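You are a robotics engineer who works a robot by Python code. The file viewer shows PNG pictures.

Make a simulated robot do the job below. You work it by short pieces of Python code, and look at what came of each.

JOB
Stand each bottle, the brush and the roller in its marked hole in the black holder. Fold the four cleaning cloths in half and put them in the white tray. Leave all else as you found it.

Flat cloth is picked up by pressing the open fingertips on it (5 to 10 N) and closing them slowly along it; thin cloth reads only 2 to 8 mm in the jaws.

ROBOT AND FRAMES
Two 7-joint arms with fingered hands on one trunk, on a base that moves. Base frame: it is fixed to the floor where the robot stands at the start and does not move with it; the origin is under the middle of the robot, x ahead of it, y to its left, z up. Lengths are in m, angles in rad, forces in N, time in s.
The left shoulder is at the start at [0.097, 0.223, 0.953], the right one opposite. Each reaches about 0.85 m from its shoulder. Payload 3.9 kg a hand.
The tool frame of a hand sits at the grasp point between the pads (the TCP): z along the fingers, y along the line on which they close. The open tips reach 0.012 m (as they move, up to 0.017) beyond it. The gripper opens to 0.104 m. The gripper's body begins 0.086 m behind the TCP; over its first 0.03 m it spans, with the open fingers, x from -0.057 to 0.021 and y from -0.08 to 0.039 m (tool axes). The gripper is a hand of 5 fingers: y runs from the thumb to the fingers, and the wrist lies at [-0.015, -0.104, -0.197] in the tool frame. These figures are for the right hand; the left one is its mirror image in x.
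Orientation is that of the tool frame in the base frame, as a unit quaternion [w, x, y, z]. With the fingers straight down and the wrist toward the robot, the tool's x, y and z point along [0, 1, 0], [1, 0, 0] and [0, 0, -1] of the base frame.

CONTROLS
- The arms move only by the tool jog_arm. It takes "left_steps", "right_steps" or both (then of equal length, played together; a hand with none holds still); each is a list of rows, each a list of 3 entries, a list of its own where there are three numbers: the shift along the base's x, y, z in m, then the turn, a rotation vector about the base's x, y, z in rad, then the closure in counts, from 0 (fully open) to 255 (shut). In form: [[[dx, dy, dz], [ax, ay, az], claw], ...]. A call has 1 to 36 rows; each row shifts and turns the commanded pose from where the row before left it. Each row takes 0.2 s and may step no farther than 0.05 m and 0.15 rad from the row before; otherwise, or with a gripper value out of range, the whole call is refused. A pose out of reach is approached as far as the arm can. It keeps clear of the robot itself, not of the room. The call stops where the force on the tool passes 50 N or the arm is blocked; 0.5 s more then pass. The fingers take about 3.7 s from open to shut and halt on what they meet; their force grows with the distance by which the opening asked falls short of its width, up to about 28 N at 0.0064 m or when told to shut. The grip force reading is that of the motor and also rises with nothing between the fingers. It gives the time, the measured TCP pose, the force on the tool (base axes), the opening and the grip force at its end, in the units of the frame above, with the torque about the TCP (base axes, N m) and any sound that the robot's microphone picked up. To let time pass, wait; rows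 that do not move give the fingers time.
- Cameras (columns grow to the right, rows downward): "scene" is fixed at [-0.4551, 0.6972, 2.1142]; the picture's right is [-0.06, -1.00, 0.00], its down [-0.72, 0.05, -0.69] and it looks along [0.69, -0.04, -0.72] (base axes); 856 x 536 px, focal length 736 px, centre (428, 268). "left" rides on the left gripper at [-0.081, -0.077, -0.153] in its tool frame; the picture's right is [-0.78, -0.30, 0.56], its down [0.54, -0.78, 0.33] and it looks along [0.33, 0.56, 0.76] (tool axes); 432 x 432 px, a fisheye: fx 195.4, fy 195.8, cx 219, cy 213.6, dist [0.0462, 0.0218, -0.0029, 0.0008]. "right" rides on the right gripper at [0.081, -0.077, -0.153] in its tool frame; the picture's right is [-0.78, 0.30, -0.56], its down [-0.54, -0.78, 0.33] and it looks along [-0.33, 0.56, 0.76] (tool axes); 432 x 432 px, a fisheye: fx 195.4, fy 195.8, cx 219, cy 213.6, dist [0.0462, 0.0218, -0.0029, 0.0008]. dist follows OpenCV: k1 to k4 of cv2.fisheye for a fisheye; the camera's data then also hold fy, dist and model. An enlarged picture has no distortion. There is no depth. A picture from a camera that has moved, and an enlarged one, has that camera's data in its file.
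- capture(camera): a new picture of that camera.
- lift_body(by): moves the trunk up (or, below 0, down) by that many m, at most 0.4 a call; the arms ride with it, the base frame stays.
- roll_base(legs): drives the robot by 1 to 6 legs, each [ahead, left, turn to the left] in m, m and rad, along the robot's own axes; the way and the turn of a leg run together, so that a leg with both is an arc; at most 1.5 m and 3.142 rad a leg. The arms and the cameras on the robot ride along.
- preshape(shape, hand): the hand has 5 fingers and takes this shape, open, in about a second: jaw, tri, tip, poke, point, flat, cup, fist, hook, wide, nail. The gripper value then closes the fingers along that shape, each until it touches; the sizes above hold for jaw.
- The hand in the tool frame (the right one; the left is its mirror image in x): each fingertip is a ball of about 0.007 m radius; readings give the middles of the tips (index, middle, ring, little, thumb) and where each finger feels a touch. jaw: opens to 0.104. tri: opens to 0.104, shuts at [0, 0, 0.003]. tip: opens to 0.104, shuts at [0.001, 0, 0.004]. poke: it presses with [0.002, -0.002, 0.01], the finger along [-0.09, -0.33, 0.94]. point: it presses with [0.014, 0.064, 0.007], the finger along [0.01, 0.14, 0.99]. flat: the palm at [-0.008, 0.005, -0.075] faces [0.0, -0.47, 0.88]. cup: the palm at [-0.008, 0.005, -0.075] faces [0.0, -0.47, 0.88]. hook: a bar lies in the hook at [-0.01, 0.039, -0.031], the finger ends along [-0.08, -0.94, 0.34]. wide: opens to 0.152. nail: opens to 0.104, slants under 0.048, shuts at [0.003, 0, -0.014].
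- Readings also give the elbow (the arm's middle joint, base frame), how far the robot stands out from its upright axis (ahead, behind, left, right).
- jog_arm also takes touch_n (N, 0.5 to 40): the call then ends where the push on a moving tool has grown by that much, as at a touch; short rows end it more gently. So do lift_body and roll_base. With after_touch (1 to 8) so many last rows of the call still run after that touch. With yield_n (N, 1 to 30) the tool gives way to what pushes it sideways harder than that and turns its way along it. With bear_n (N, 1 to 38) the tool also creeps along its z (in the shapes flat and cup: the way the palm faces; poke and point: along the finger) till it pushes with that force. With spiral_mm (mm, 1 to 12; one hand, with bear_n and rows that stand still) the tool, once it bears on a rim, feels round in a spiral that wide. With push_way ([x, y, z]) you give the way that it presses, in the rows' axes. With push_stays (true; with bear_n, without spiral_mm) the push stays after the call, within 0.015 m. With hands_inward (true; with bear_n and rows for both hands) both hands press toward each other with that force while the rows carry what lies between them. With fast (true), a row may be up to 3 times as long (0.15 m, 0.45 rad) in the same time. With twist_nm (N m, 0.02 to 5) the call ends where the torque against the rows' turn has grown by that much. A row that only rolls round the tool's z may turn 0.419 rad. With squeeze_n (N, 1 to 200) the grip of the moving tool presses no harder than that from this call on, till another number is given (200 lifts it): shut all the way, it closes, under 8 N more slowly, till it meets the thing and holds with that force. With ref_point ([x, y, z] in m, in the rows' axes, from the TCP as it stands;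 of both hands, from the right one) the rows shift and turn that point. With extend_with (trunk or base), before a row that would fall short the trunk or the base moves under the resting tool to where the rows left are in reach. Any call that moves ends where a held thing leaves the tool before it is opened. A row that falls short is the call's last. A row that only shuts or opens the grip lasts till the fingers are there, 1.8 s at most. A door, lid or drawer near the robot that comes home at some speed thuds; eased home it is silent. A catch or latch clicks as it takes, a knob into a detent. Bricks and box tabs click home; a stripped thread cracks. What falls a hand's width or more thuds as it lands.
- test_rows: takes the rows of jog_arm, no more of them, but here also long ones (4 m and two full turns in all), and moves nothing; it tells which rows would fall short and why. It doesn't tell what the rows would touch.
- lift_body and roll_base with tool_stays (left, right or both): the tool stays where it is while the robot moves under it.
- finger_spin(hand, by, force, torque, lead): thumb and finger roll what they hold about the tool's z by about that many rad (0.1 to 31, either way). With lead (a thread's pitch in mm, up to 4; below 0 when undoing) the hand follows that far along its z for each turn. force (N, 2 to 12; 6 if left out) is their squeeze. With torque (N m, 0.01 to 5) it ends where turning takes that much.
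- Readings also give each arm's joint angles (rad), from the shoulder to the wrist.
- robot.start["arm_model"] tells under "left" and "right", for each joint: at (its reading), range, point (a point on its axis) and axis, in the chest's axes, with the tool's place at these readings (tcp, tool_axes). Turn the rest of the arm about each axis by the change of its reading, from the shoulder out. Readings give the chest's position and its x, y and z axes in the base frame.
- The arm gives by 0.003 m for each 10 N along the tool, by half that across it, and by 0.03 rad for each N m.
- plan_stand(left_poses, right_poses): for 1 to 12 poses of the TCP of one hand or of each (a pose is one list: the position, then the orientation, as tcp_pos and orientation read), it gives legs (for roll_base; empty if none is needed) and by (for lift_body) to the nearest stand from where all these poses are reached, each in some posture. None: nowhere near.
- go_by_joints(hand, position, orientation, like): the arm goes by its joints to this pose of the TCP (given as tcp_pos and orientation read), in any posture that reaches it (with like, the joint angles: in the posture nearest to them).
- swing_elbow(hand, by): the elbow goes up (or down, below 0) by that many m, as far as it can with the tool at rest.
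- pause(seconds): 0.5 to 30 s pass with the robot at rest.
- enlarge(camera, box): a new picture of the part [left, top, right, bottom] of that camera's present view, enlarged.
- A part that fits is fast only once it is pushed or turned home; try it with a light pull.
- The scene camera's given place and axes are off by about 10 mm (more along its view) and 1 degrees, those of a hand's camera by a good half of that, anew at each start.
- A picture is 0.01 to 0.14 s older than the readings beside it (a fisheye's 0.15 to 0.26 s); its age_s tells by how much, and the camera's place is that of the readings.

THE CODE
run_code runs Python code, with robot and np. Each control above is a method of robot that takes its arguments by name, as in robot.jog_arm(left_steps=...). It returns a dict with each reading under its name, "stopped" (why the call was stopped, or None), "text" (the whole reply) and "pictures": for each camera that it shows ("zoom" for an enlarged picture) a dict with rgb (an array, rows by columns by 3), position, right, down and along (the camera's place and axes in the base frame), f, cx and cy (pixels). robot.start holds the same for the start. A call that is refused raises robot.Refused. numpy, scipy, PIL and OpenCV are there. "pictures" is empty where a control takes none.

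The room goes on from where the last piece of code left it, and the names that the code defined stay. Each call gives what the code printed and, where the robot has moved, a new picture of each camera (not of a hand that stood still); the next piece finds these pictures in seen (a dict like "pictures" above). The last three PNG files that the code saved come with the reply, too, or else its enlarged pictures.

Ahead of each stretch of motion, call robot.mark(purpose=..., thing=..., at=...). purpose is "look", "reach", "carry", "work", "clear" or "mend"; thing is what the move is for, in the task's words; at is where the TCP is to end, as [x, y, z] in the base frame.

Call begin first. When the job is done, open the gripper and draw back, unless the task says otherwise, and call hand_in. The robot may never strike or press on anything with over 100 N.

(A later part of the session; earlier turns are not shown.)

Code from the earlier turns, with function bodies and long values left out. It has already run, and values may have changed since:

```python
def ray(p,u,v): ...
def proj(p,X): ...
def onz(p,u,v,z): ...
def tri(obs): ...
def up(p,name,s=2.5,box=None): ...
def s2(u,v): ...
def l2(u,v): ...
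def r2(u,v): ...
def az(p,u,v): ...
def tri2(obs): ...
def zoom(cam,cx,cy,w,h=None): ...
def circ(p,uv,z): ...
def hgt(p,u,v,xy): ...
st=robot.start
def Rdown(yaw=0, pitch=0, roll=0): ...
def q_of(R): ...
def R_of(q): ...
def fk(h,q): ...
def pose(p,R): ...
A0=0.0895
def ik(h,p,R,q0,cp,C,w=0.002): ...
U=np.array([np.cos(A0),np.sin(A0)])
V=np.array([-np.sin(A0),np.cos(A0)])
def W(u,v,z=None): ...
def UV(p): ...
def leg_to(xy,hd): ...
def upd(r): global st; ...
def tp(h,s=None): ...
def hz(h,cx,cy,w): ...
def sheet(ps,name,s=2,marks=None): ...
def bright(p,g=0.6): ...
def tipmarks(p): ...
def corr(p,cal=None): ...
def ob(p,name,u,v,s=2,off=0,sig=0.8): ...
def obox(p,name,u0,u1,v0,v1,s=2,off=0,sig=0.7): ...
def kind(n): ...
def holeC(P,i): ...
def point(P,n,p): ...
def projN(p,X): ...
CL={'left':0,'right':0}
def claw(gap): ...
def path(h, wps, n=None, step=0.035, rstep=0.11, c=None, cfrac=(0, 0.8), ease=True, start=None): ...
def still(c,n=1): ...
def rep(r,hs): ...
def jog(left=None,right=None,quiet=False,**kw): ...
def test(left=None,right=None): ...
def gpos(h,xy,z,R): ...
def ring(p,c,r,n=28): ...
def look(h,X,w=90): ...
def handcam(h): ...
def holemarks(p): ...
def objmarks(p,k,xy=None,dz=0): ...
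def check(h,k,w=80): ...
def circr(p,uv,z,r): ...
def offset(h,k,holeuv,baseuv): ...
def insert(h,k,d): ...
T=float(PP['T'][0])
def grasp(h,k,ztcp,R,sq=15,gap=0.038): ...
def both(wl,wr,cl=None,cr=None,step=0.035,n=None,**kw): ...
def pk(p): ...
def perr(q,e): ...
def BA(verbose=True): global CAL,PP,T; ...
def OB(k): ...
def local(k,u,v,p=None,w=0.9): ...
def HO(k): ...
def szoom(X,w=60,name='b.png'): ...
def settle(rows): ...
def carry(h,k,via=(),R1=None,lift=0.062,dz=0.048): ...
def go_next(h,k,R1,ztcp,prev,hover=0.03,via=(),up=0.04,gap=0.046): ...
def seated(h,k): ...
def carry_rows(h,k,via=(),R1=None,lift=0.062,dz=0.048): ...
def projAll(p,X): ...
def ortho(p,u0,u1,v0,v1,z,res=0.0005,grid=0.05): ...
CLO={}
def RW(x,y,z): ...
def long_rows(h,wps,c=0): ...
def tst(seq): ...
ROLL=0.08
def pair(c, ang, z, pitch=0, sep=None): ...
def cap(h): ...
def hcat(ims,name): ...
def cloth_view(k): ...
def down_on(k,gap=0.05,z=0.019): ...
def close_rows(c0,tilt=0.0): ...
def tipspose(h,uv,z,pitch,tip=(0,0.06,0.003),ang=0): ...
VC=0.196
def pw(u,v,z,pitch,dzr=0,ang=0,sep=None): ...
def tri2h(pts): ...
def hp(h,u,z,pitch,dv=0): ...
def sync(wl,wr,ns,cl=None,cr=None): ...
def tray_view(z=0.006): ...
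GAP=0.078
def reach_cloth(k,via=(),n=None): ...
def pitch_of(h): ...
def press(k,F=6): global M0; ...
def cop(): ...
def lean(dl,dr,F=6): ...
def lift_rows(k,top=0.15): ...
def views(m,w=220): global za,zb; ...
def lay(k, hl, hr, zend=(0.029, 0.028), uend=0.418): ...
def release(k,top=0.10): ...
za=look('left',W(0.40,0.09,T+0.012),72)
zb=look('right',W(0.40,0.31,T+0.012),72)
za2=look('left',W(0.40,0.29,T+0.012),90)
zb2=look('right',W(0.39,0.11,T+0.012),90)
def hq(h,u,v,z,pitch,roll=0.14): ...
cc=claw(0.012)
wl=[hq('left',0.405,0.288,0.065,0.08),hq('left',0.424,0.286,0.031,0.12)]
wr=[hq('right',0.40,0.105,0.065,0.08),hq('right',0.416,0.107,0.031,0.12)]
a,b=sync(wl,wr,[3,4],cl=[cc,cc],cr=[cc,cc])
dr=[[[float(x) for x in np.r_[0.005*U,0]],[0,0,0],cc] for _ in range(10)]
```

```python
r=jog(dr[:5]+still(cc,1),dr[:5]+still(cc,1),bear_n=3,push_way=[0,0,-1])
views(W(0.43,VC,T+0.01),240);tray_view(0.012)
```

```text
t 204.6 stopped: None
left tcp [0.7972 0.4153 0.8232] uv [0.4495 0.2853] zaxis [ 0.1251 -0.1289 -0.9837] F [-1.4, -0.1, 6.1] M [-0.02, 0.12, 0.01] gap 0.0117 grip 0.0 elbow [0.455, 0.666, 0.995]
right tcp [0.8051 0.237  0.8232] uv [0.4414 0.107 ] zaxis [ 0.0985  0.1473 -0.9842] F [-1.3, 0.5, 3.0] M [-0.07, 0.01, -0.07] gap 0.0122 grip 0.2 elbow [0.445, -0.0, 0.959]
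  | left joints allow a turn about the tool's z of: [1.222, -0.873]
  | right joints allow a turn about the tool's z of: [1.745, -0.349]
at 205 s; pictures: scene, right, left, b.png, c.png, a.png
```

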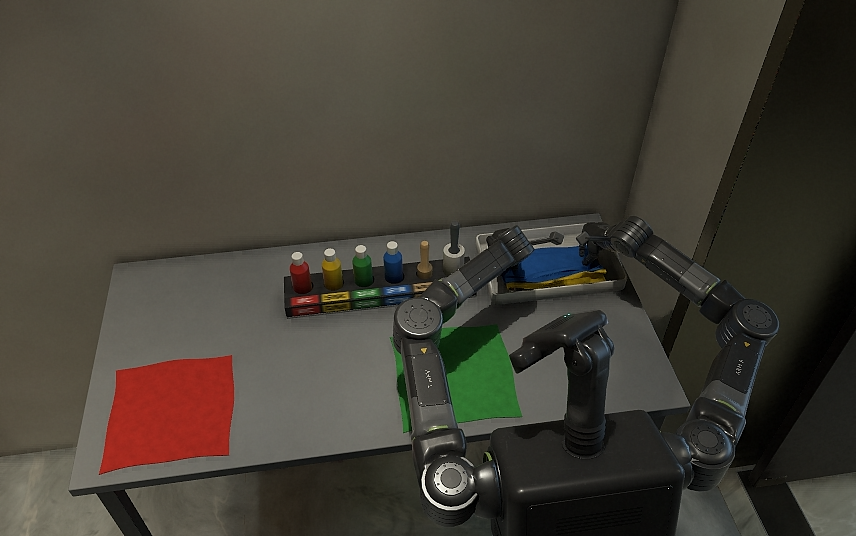

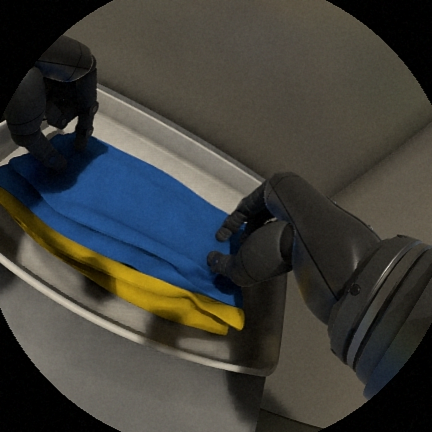

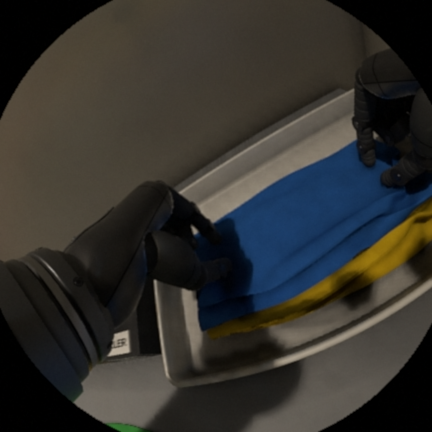

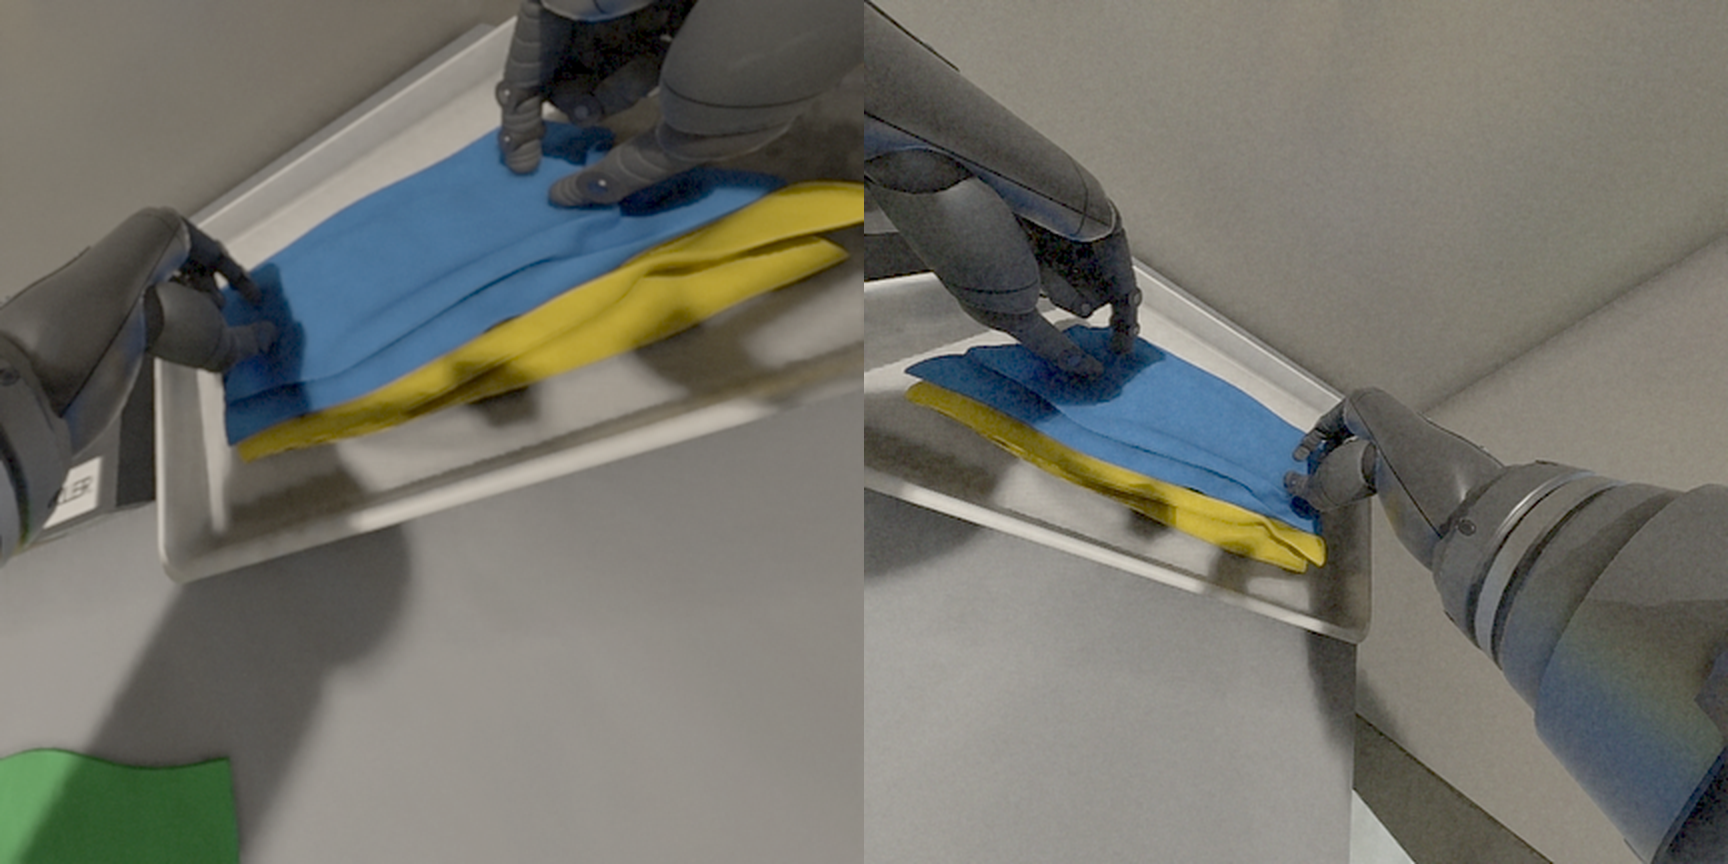

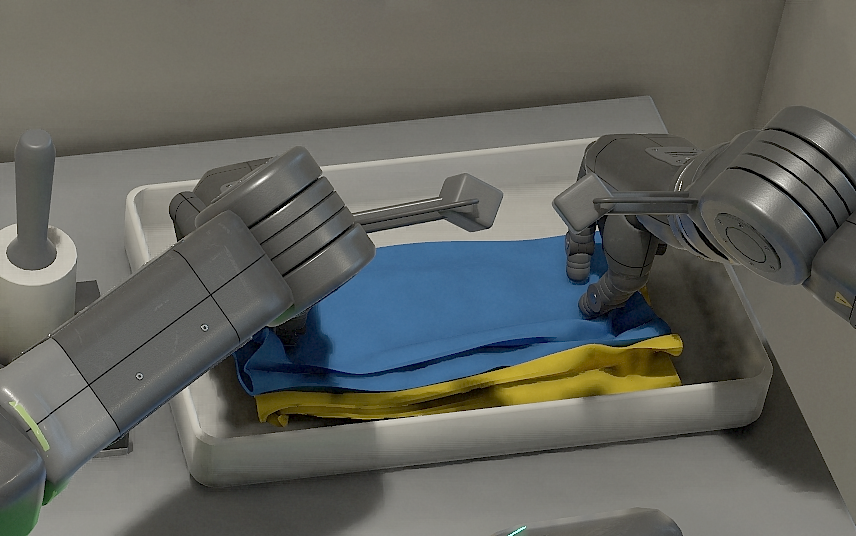

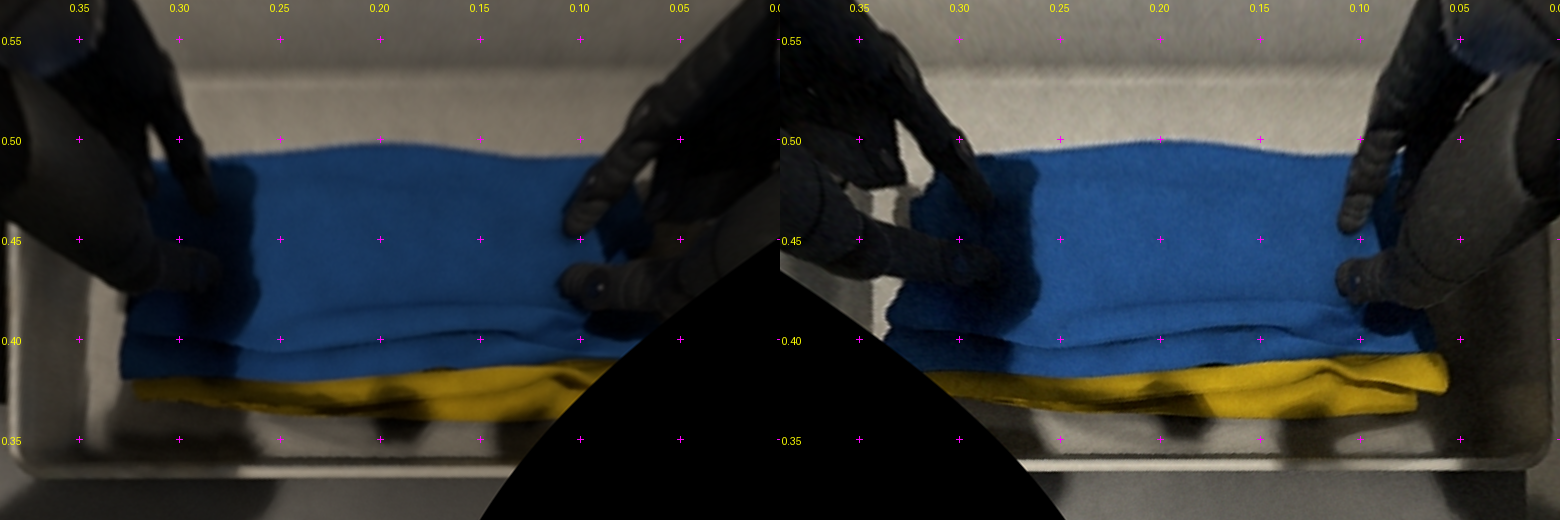

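```python
r=jog(dr[:6],dr[:6],bear_n=3,push_way=[0,0,-1])
robot.mark(purpose='clear',thing='blue cloth',at=list(W(0.40,0.29,T+0.09)))
ul,ur=UV(tp('left')[0])[0],UV(tp('right')[0])[0]
a,b=sync([hq('left',ul,0.286,0.042,0.12),hq('left',0.40,0.292,0.085,0.1,ROLL)],[hq('right',ur,0.107,0.042,0.12),hq('right',0.40,0.10,0.085,0.1,ROLL)],[2,5])
jog(a+still(cc,2),b+still(cc,2))
tray_view(0.01)
za=look('left',W(0.42,0.10,T+0.012),80);zb=look('right',W(0.42,0.29,T+0.012),80);sheet([bright(za,0.5),bright(zb,0.5)],'b.png');z=szoom(W(0.42,0.19,T+0.012),130,'c.png')
```

```text
t 206.4 stopped: None
left tcp [0.8279 0.418  0.8227] uv [0.4803 0.2852] zaxis [ 0.125  -0.1261 -0.9841] F [-0.7, -0.1, 2.3] M [-0.01, 0.01, 0.02] gap 0.0113 grip 0.1 elbow [0.458, 0.638, 0.988]
right tcp [0.8352 0.2394 0.8238] uv [0.4716 0.1067] zaxis [ 0.0985  0.1473 -0.9842] F [-1.3, 0.3, 1.8] M [-0.04, -0.05, -0.07] gap 0.0123 grip 0.0 elbow [0.459, 0.024, 0.96]
  | left joints allow a turn about the tool's z of: [0.873, -0.524]
  | right joints allow a turn about the tool's z of: [1.396, -0.175]
t 208.7 stopped: None
left tcp [0.747  0.4168 0.8836] uv [0.3996 0.2912] zaxis [ 0.1105 -0.0715 -0.9913] F [0.1, 0.3, -0.1] M [-0.03, 0.01, -0.02] gap 0.0121 grip 0.2 elbow [0.445, 0.685, 1.034]
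right tcp [0.7641 0.226  0.883 ] uv [0.3996 0.0997] zaxis [ 0.1003  0.0922 -0.9907] F [-0.8, 0.5, 0.4] M [-0.08, -0.07, -0.09] gap 0.0123 grip 0.0 elbow [0.429, -0.019, 0.988]
  | left joints allow a turn about the tool's z of: [1.571, -1.047]
  | right joints allow a turn about the tool's z of: [2.094, -0.349]
at 209 s; pictures: scene, right, left, a.png, b.png, c.png
```

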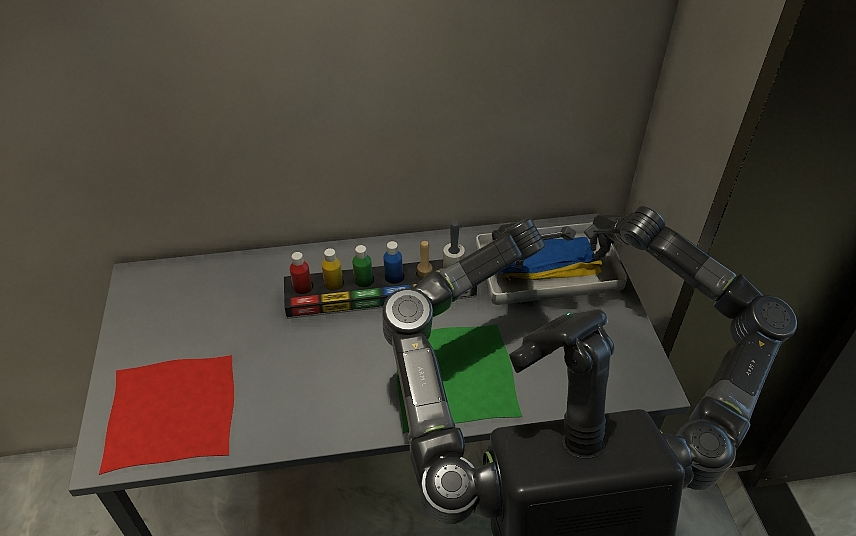

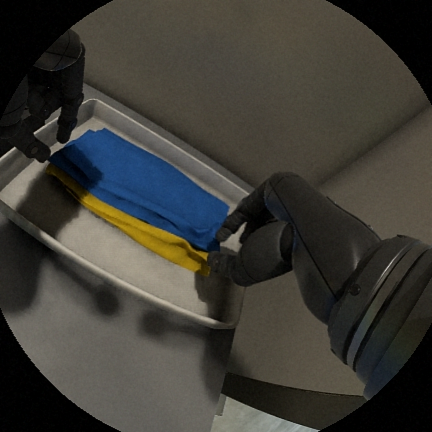

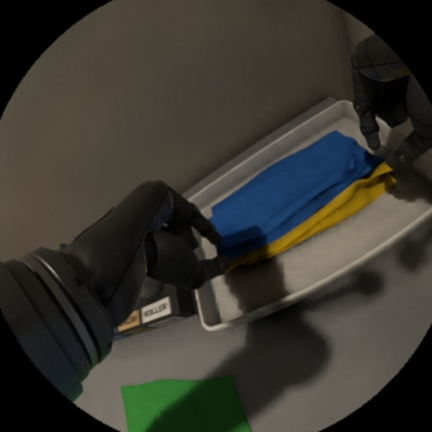

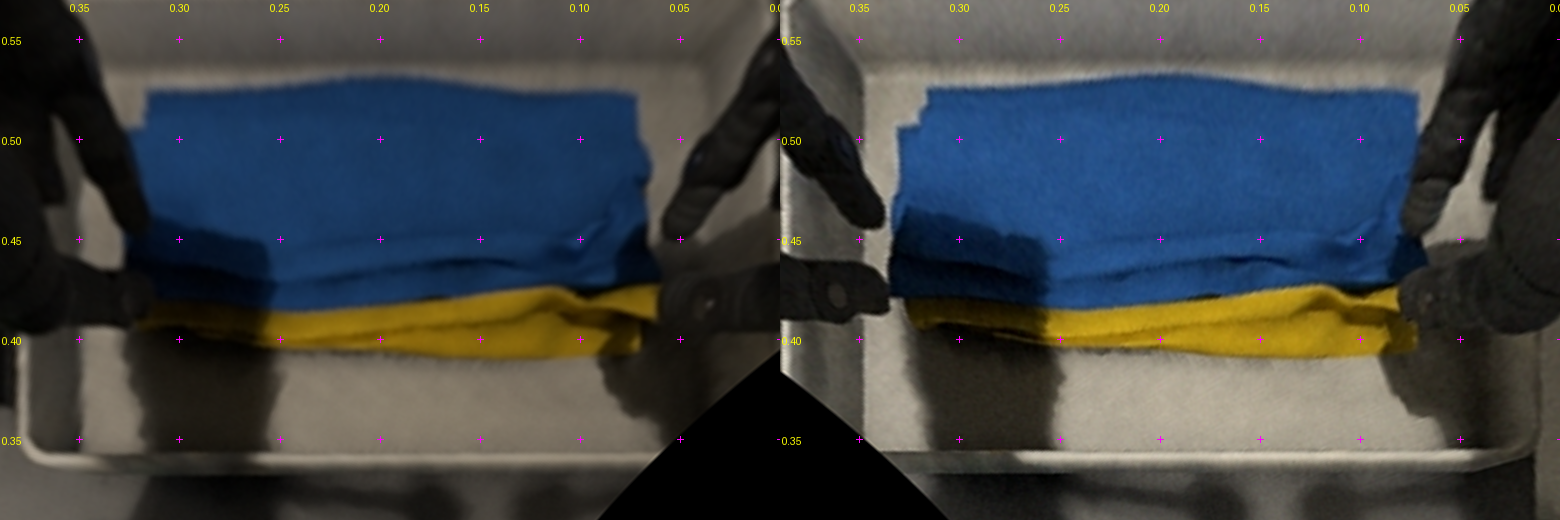

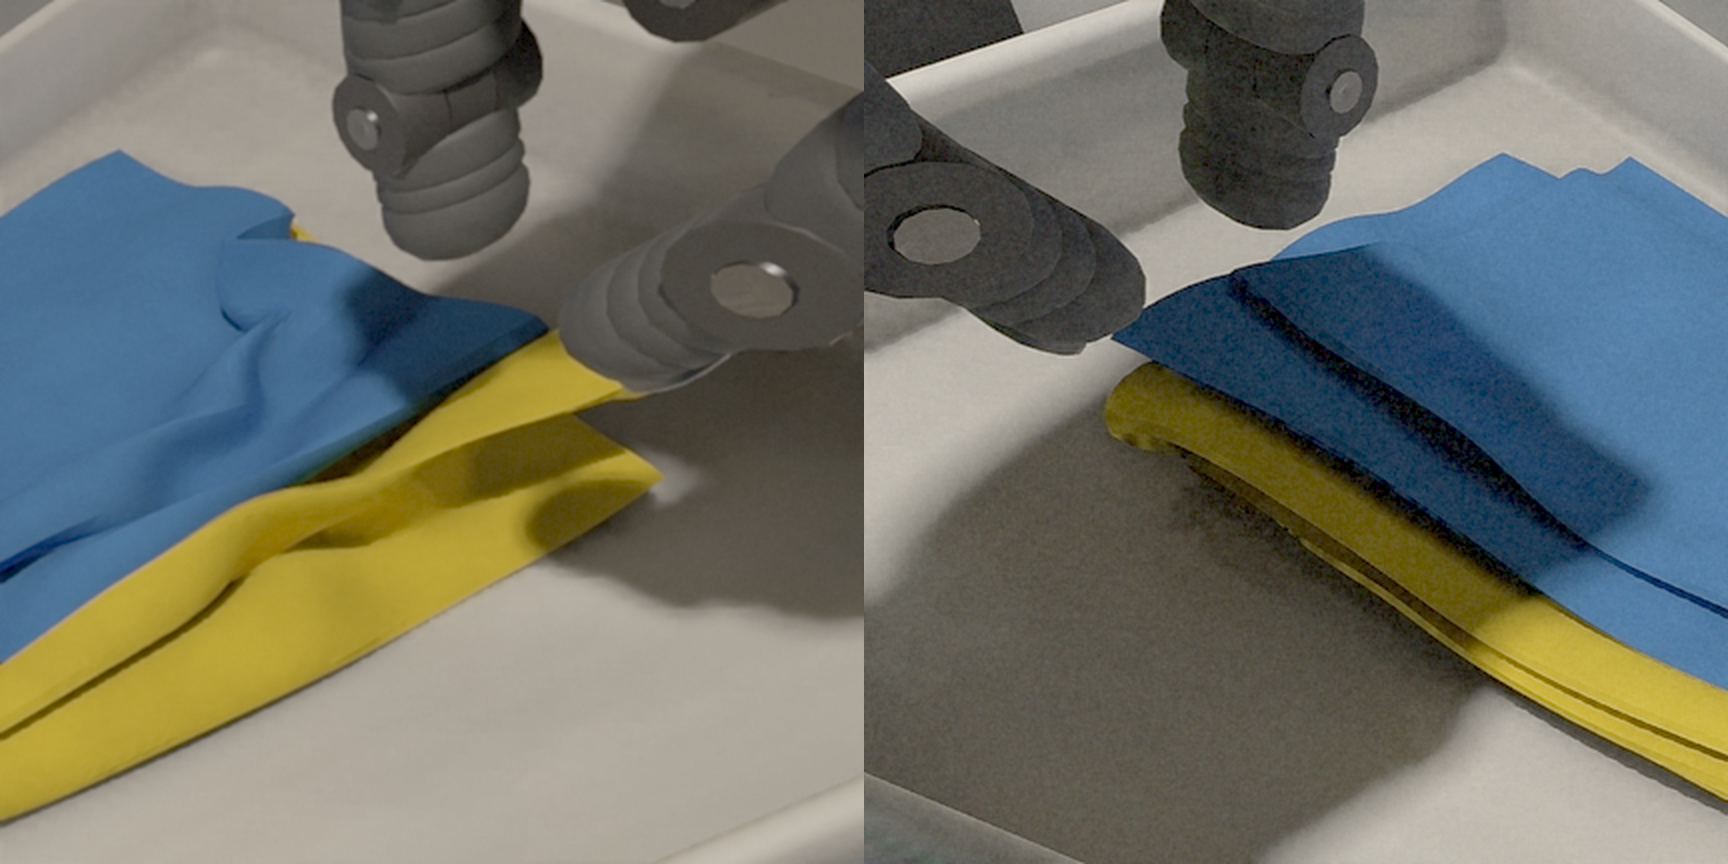

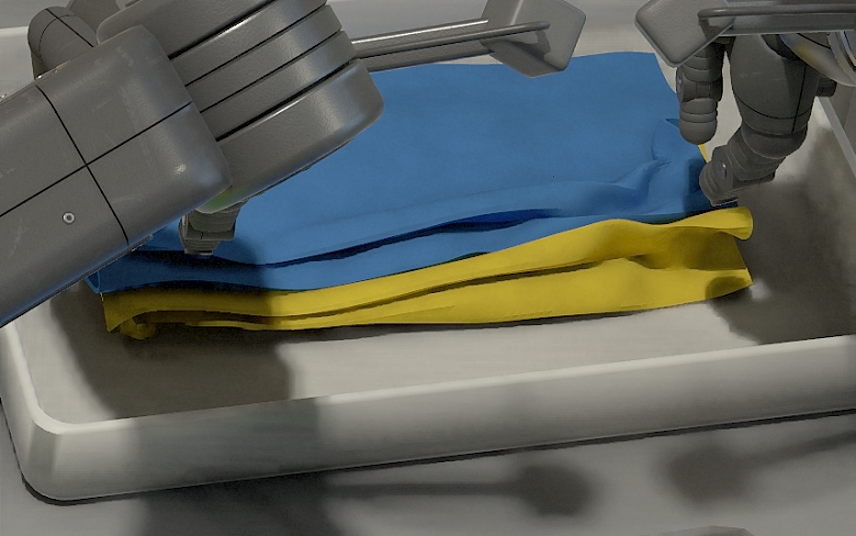

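```python
cs=claw(0.052)
robot.mark(purpose='mend',thing='yellow cloth',at=list(W(0.4285,0.122,T+0.021)))
wr=[hq('right',0.426,0.120,0.05,0.07,ROLL),hq('right',0.4285,0.122,0.027,0.065,ROLL)]
wl=[hq('left',0.35,0.32,0.09,0.06,ROLL),hq('left',0.31,0.345,0.09,0.04,ROLL)]
a,b=sync(wl,wr,[7,4],cl=[cc,cc],cr=[cs,cs])
if test(a,b):
    jog(a+still(cc,1),b+still(cs,1))
    M0={h:(np.array(st[h+'_contact_force']),np.array(st[h+'_moment'])) for h in CL}
    jog(right=still(cs,7),bear_n=5,push_way=[0,0,-1]);cop();print(st['right_fingertips'])
    za=look('left',W(0.43,0.12,T+0.012),72);zb=look('right',W(0.43,0.12,T+0.012),120);sheet([bright(za,0.5),bright(zb,0.5)],'b.png')
```

```text
t 211.4 stopped: None
left tcp [0.6529 0.4625 0.8879] uv [0.31   0.3452] zaxis [ 0.0474 -0.0785 -0.9958] F [0.0, 0.2, 0.0] M [-0.01, 0.0, -0.01] gap 0.0121 grip 0.0 elbow [0.4181, 0.761, 1.044]
right tcp [0.7911 0.2516 0.8258] uv [0.4288 0.1228] zaxis [ 0.0572  0.0803 -0.9951] F [-0.7, 0.4, 0.6] M [-0.06, -0.04, -0.07] gap 0.0507 grip 0.1 elbow [0.452, 0.011, 0.966]
  | left joints allow a turn about the tool's z of: [2.618, -1.745]
  | right joints allow a turn about the tool's z of: [1.745, -0.349]
t 213.1 stopped: None
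right tcp [0.7915 0.2514 0.8198] uv [0.4292 0.1225] zaxis [ 0.0556  0.0817 -0.9951] F [-0.9, 0.7, 6.6] M [-0.09, 0.09, -0.07] gap 0.0512 grip 0.0 elbow [0.452, 0.011, 0.963]
  | right joints allow a turn about the tool's z of: [1.745, -0.349]
left Fz 0.1 Fu -0.10853781094080675 cop 0.005963054305395174 pitch 0.040157363880393426
right Fz 6.0 Fu -0.17238534107289574 cop -0.021710809884917224 pitch 0.06274560036707472
[[0.0003, 0.0328, 0.0045], [-0.0084, -0.003, -0.0466], [-0.025, -0.0066, -0.0545], [-0.0368, -0.0081, -0.0623], [-0.0006, -0.0337, 0.0033]]
at 213 s; pictures: scene, right, left, b.png
```

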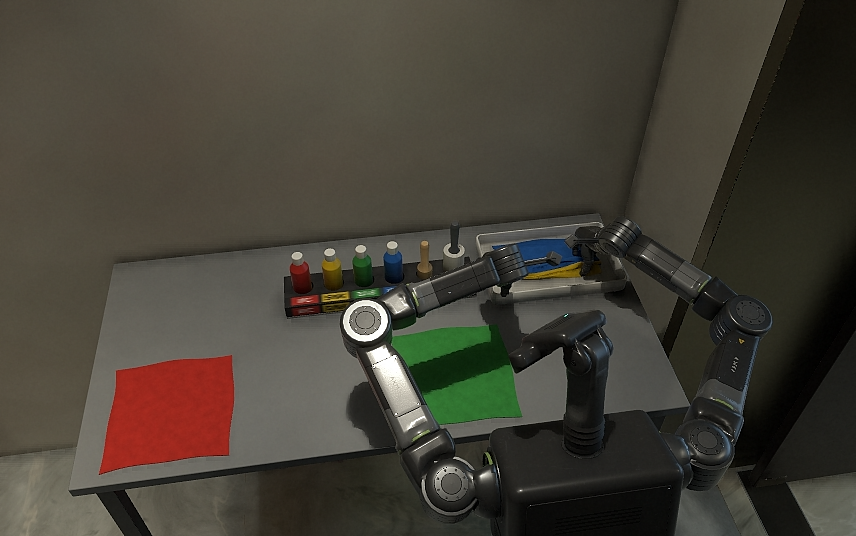

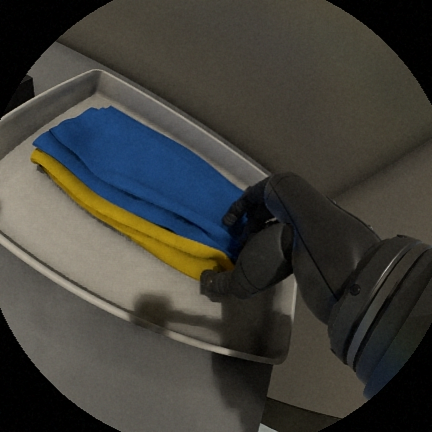

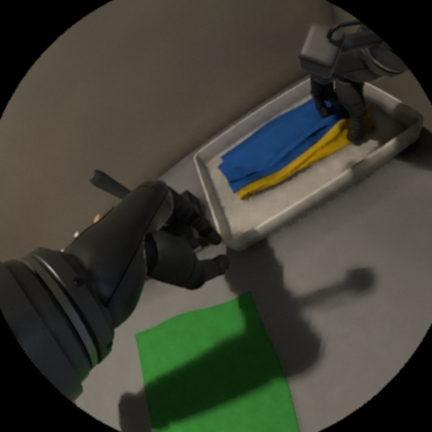

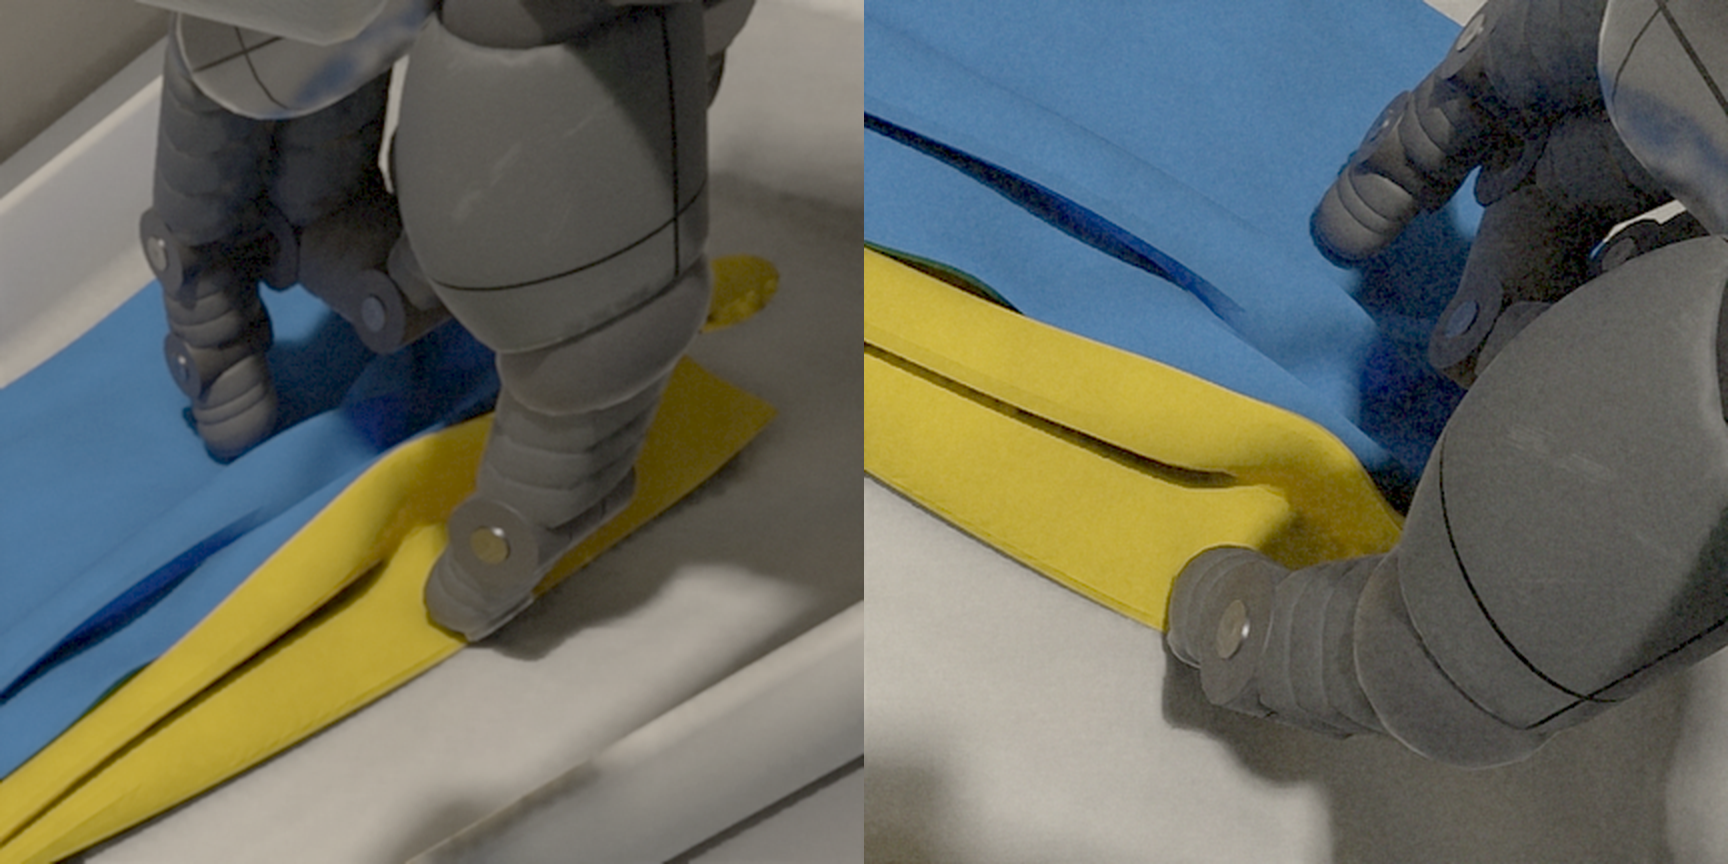

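```python
cs2=claw(0.086)
rows=[[[float(x) for x in np.r_[-0.017/5*U,0]],[float(x) for x in 0.03/5*np.r_[V,0]],int(round(c_))] for c_ in np.linspace(cs,cs2,6)[1:]]
jog(right=rows+still(cs2,2),bear_n=5,push_way=[0,0,-1]);cop();print(st['right_fingertips'])
za=look('left',W(0.43,0.15,T+0.012),100);zb=look('right',W(0.43,0.16,T+0.012),200);sheet([bright(za,0.5),bright(zb,0.5)],'b.png');tray_view(0.01)
```

```text
t 215.1 stopped: None
right tcp [0.7743 0.2502 0.8174] uv [0.4119 0.1229] zaxis [ 0.0333  0.0779 -0.9964] F [-0.1, 0.3, 4.0] M [-0.04, -0.21, -0.06] gap 0.0858 grip 0.1 elbow [0.447, 0.003, 0.963]
  | right joints allow a turn about the tool's z of: [1.92, -0.349]
left Fz 0.0 Fu -0.008938056161743565 cop -0.017935702487905564 pitch 0.040157363880393426
right Fz 3.4 Fu 0.5886604725126354 cop 0.04842115563503444 pitch 0.040148700130177135
[[0.0006, 0.0529, 0.0034], [-0.0084, -0.003, -0.0466], [-0.025, -0.0066, -0.0545], [-0.0368, -0.0081, -0.0623], [0.0003, -0.0512, 0.003]]
at 216 s; pictures: scene, right, b.png, a.png
```

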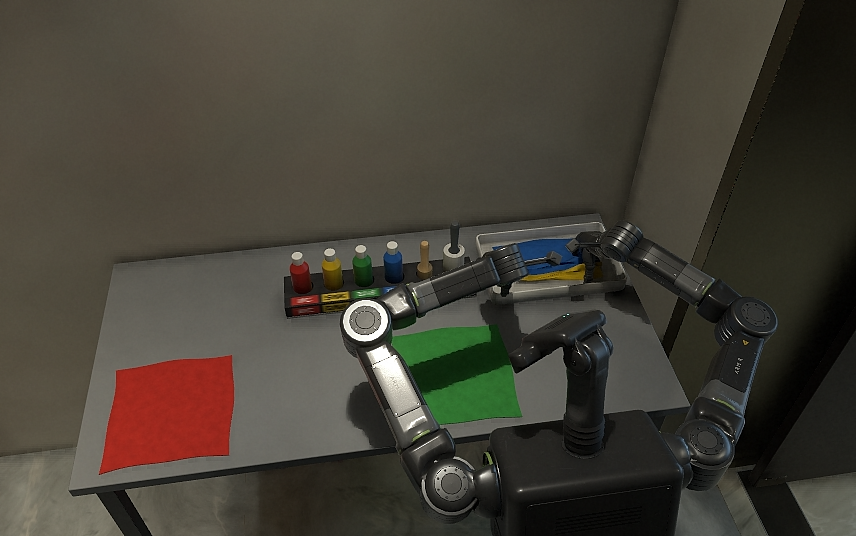

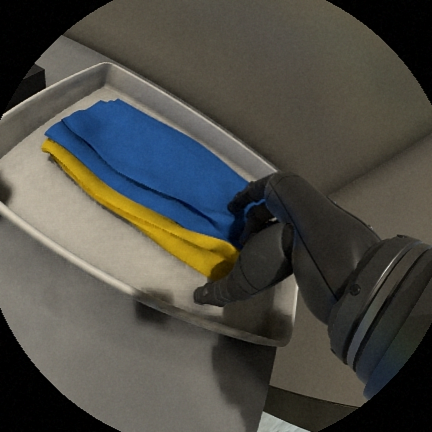

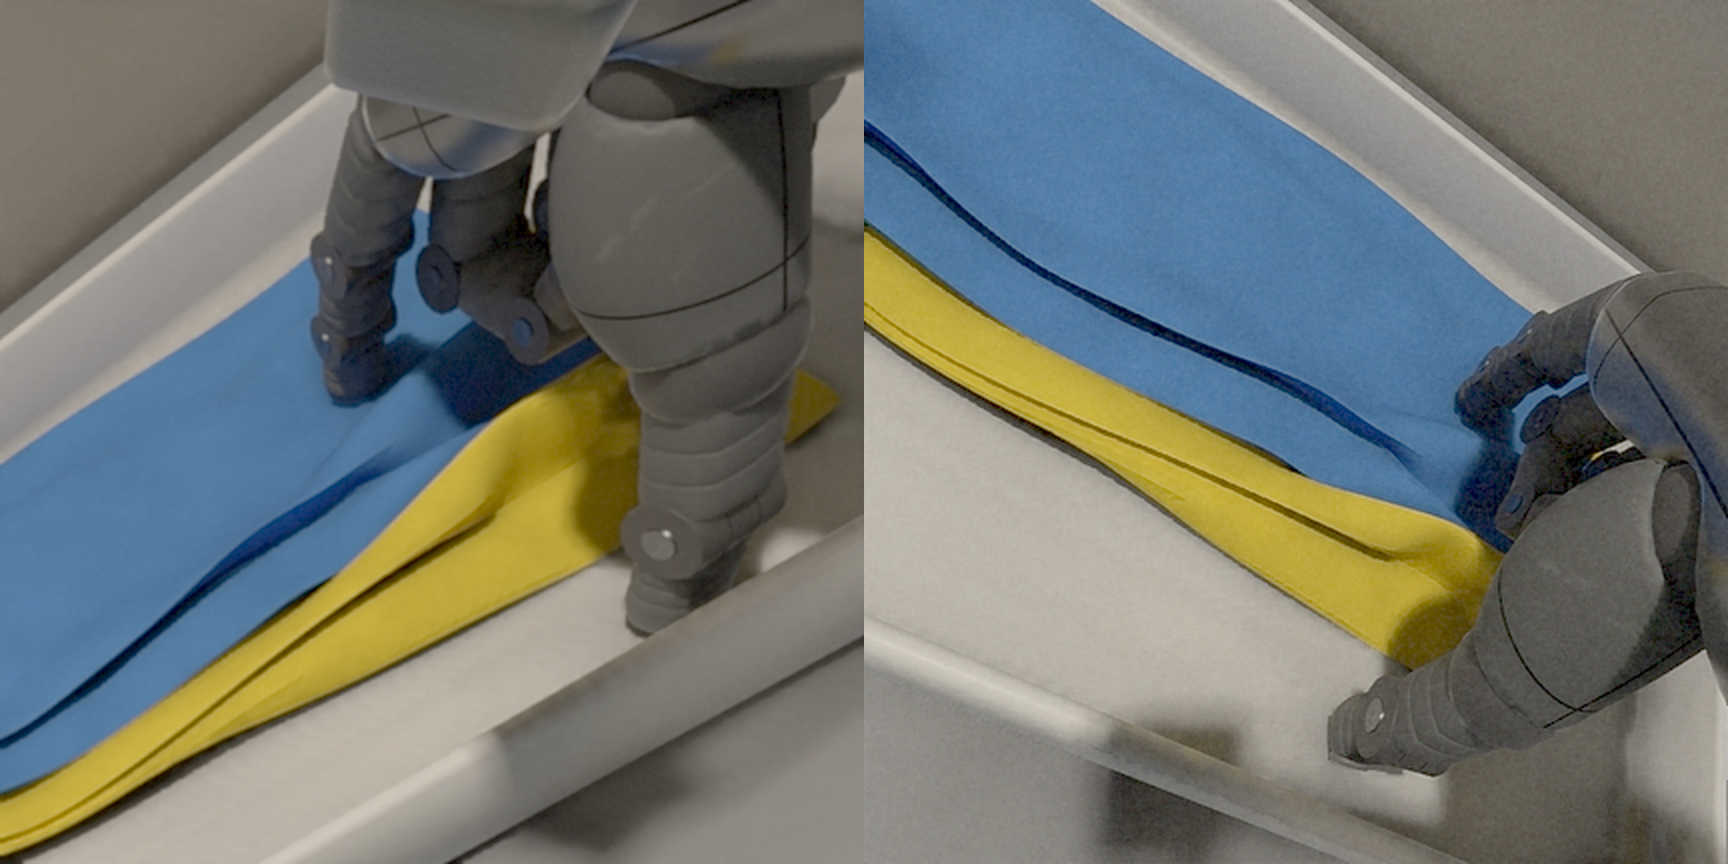

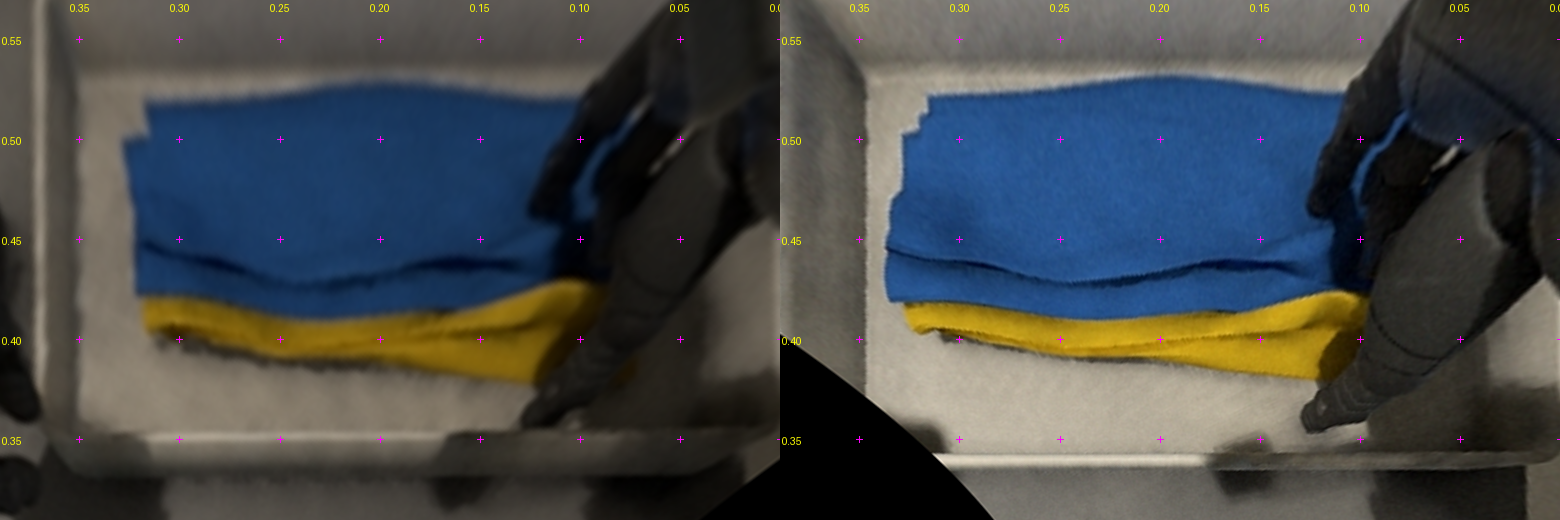

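```python
PITCH=-0.004
def reach_cloth2(k,wl,wr,ns):
    ce,an=CLO[k];l,r_=pair(ce,an,T+0.0165,PITCH);cc=claw(GAP)
    robot.mark(purpose='reach',thing=k+' cloth',at=list(l[0]-[0,0,0.004]))
    wl=wl+[(l[0]+[0,0,0.025],l[1]),l];wr=wr+[(r_[0]+[0,0,0.025],r_[1]),r_]
    n=len(wl);a,b=sync(wl,wr,ns,cl=[CL['left']]+[cc]*(n-1),cr=[CL['right']]+[cc]*(n-1))
    pl=tp('left')[0]+np.cumsum([x[0] for x in a],0);pq=tp('right')[0]+np.cumsum([x[0] for x in b],0)
    print('min sep',np.linalg.norm(pl-pq,axis=1).min(),max(np.linalg.norm(x[0]) for x in a+b))
    if test(a,b):
        jog(a+still(cc,1),b+still(cc,1),squeeze_n=12);print(st['left_fingertips'][0::4],st['right_fingertips'][0::4]);cloth_view(k);return True
CLO['green']=(np.array([0.153,0.4828]),0.0)
reach_cloth2('green',[hq('left',0.29,0.375,0.09,0.03,ROLL),hq('left',0.22,0.47,0.08,0.01,ROLL)],[hq('right',0.405,0.125,0.07,0.03,ROLL),hq('right',0.28,0.225,0.085,0.01,ROLL)],[3,5,6,3])
```

```text
min sep 0.2000000000000001 0.04505097097985198
t 220.3 stopped: None
left tcp [0.4755 0.6843 0.8152] uv [0.1531 0.5819] zaxis [ 0.0051 -0.0804 -0.9967] F [0.2, 0.2, -0.3] M [-0.04, 0.02, -0.02] gap 0.0784 grip 0.1 elbow [0.194, 0.95, 0.972]
right tcp [0.4935 0.4854 0.8139] uv [0.1533 0.3822] zaxis [-0.0134  0.0772 -0.9969] F [-0.7, 0.5, 0.2] M [-0.05, -0.08, -0.07] gap 0.0754 grip 0.1 elbow [0.497, 0.16, 1.002]
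  | left joints allow a turn about the tool's z of: [4.014, -2.094]
  | right joints allow a turn about the tool's z of: [5.411, -1.222]
[[0.0004, 0.0455, 0.0039], [0.0, -0.0476, 0.0027]] [[0.0001, 0.0462, 0.0047], [0.0, -0.0465, 0.0024]]
at 220 s; pictures: scene, right, left, a.png
```

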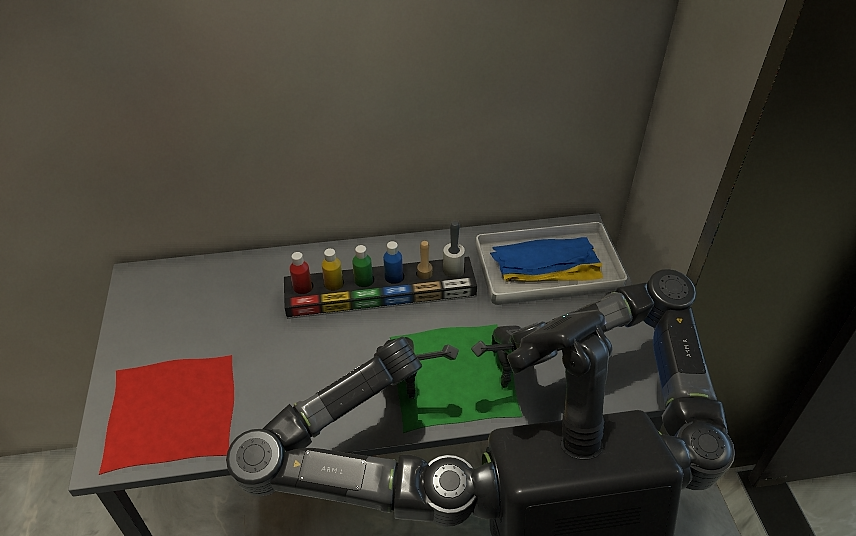

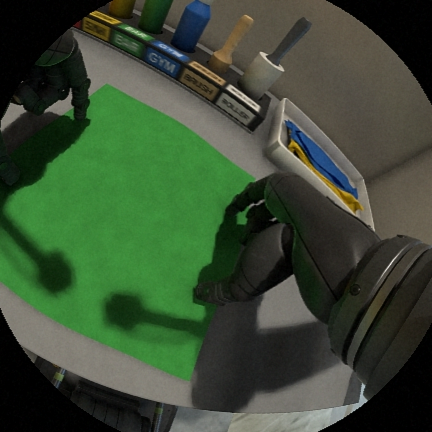

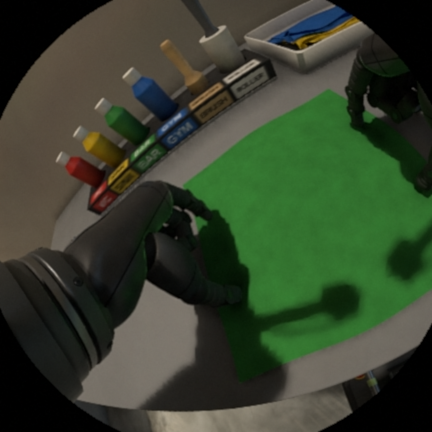

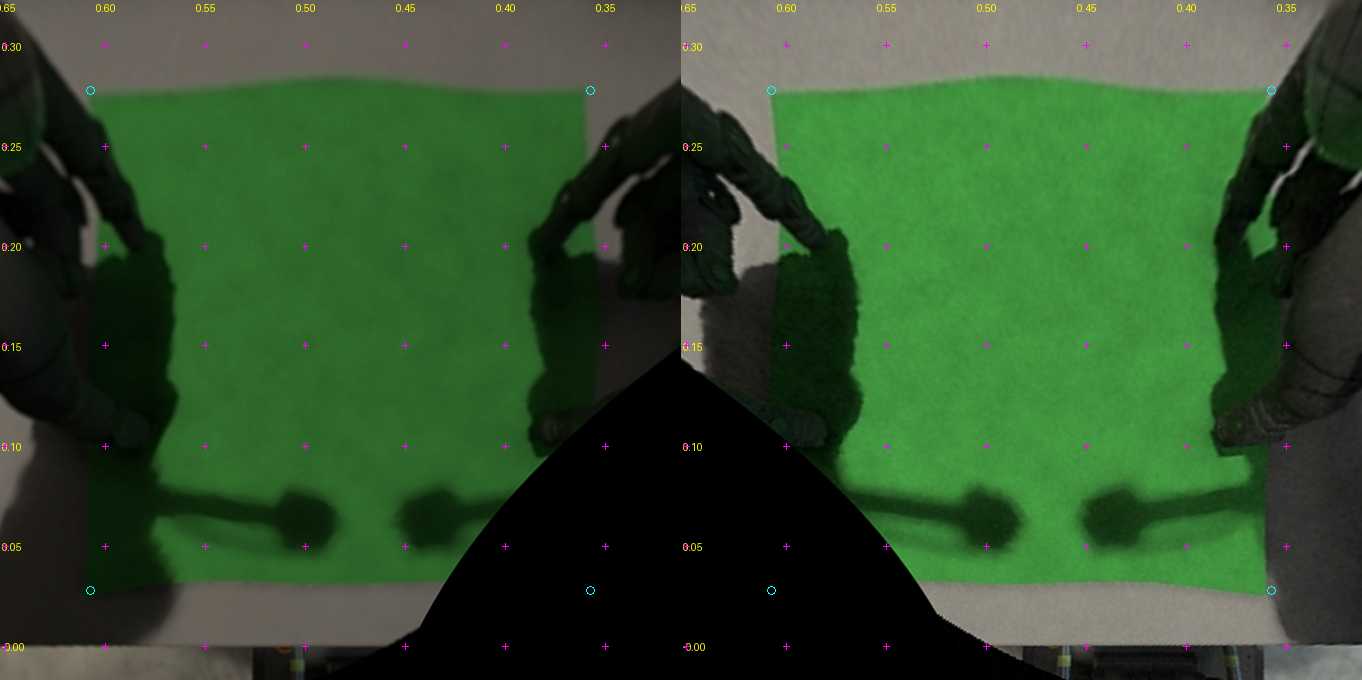

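```python
def press(k,F=6):
    global M0
    robot.mark(purpose='work',thing=k+' cloth',at=list(tp('left')[0]-[0,0,0.003]))
    M0={h:(np.array(st[h+'_contact_force']),np.array(st[h+'_moment'])) for h in CL};rows={}
    for h in CL:
        rows[h]=[[[0,0,-float(np.clip(tp(h)[0][2]-0.8135,0,0.003))],[float(x) for x in -(PITCH-pitch_of(h))*np.r_[V,0]],CL[h]]]+still(CL[h],4)
    r=jog(rows['left'],rows['right'],bear_n=F);return cop()
def pinch(k):
    cp_=press(k)
    ok=lambda c:all(abs(v)<0.022 for v in c.values())
    if not ok(cp_): cp_=lean(float(np.clip(0.4*cp_['left'],-0.02,0.02)),float(np.clip(0.4*cp_['right'],-0.02,0.02)))
    if ok(cp_) and all(st[h+'_contact_force'][2]-M0[h][0][2]>3.5 for h in CL):
        r=jog(still(255,3),still(255,3),bear_n=6,squeeze_n=12);print(r['left_fingertips'][0::4],r['right_fingertips'][0::4])
    global za,zb
    za=look('left',tp('left')[0],150);zb=look('right',tp('right')[0],150);sheet([bright(za,0.5),bright(zb,0.5)],'b.png');cloth_view(k)
pinch('green')
```

```text
t 221.9 stopped: None
left tcp [0.4764 0.6838 0.8114] uv [0.154  0.5814] zaxis [ 0.0038 -0.0819 -0.9966] F [0.2, 1.1, 7.1] M [-0.02, 0.08, -0.02] gap 0.0779 grip 0.0 elbow [0.196, 0.949, 0.971]
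right tcp [0.4939 0.4858 0.8123] uv [0.1537 0.3826] zaxis [-0.0092  0.0788 -0.9968] F [0.4, 1.0, 6.9] M [-0.08, -0.1, -0.06] gap 0.08 grip 12.6 elbow [0.497, 0.16, 1.001]
  | left joints allow a turn about the tool's z of: [4.014, -2.094]
  | right joints allow a turn about the tool's z of: [5.411, -1.222]
left Fz 7.3999999999999995 Fu 0.08044250545569209 cop -0.007953663404743487 pitch -0.0035624772217665228
right Fz 6.7 Fu 1.1402875833784127 cop 0.0007008015955413476 pitch -0.002149366586689062
t 224.2 stopped: None
left tcp [0.4754 0.6841 0.8095] uv [0.153  0.5818] zaxis [-0.0005 -0.0806 -0.9967] F [-0.5, 0.0, 1.0] M [-0.04, 0.0, -0.01] gap 0.0239 grip 12.0 elbow [0.195, 0.949, 0.97]
right tcp [0.4946 0.4855 0.8112] uv [0.1544 0.3822] zaxis [-0.0107  0.0802 -0.9967] F [0.1, -1.6, 8.6] M [-0.05, -0.12, -0.1] gap 0.0138 grip 12.5 elbow [0.497, 0.159, 1.0]
  | left joints allow a turn about the tool's z of: [4.014, -2.094]
  | right joints allow a turn about the tool's z of: [5.411, -1.222]
[[-0.0023, 0.0075, -0.0002], [-0.0006, -0.0092, -0.0002]] [[0.0023, 0.0086, 0.0015], [0.0009, -0.0086, 0.0016]]
at 224 s; pictures: scene, right, left, b.png, a.png
```

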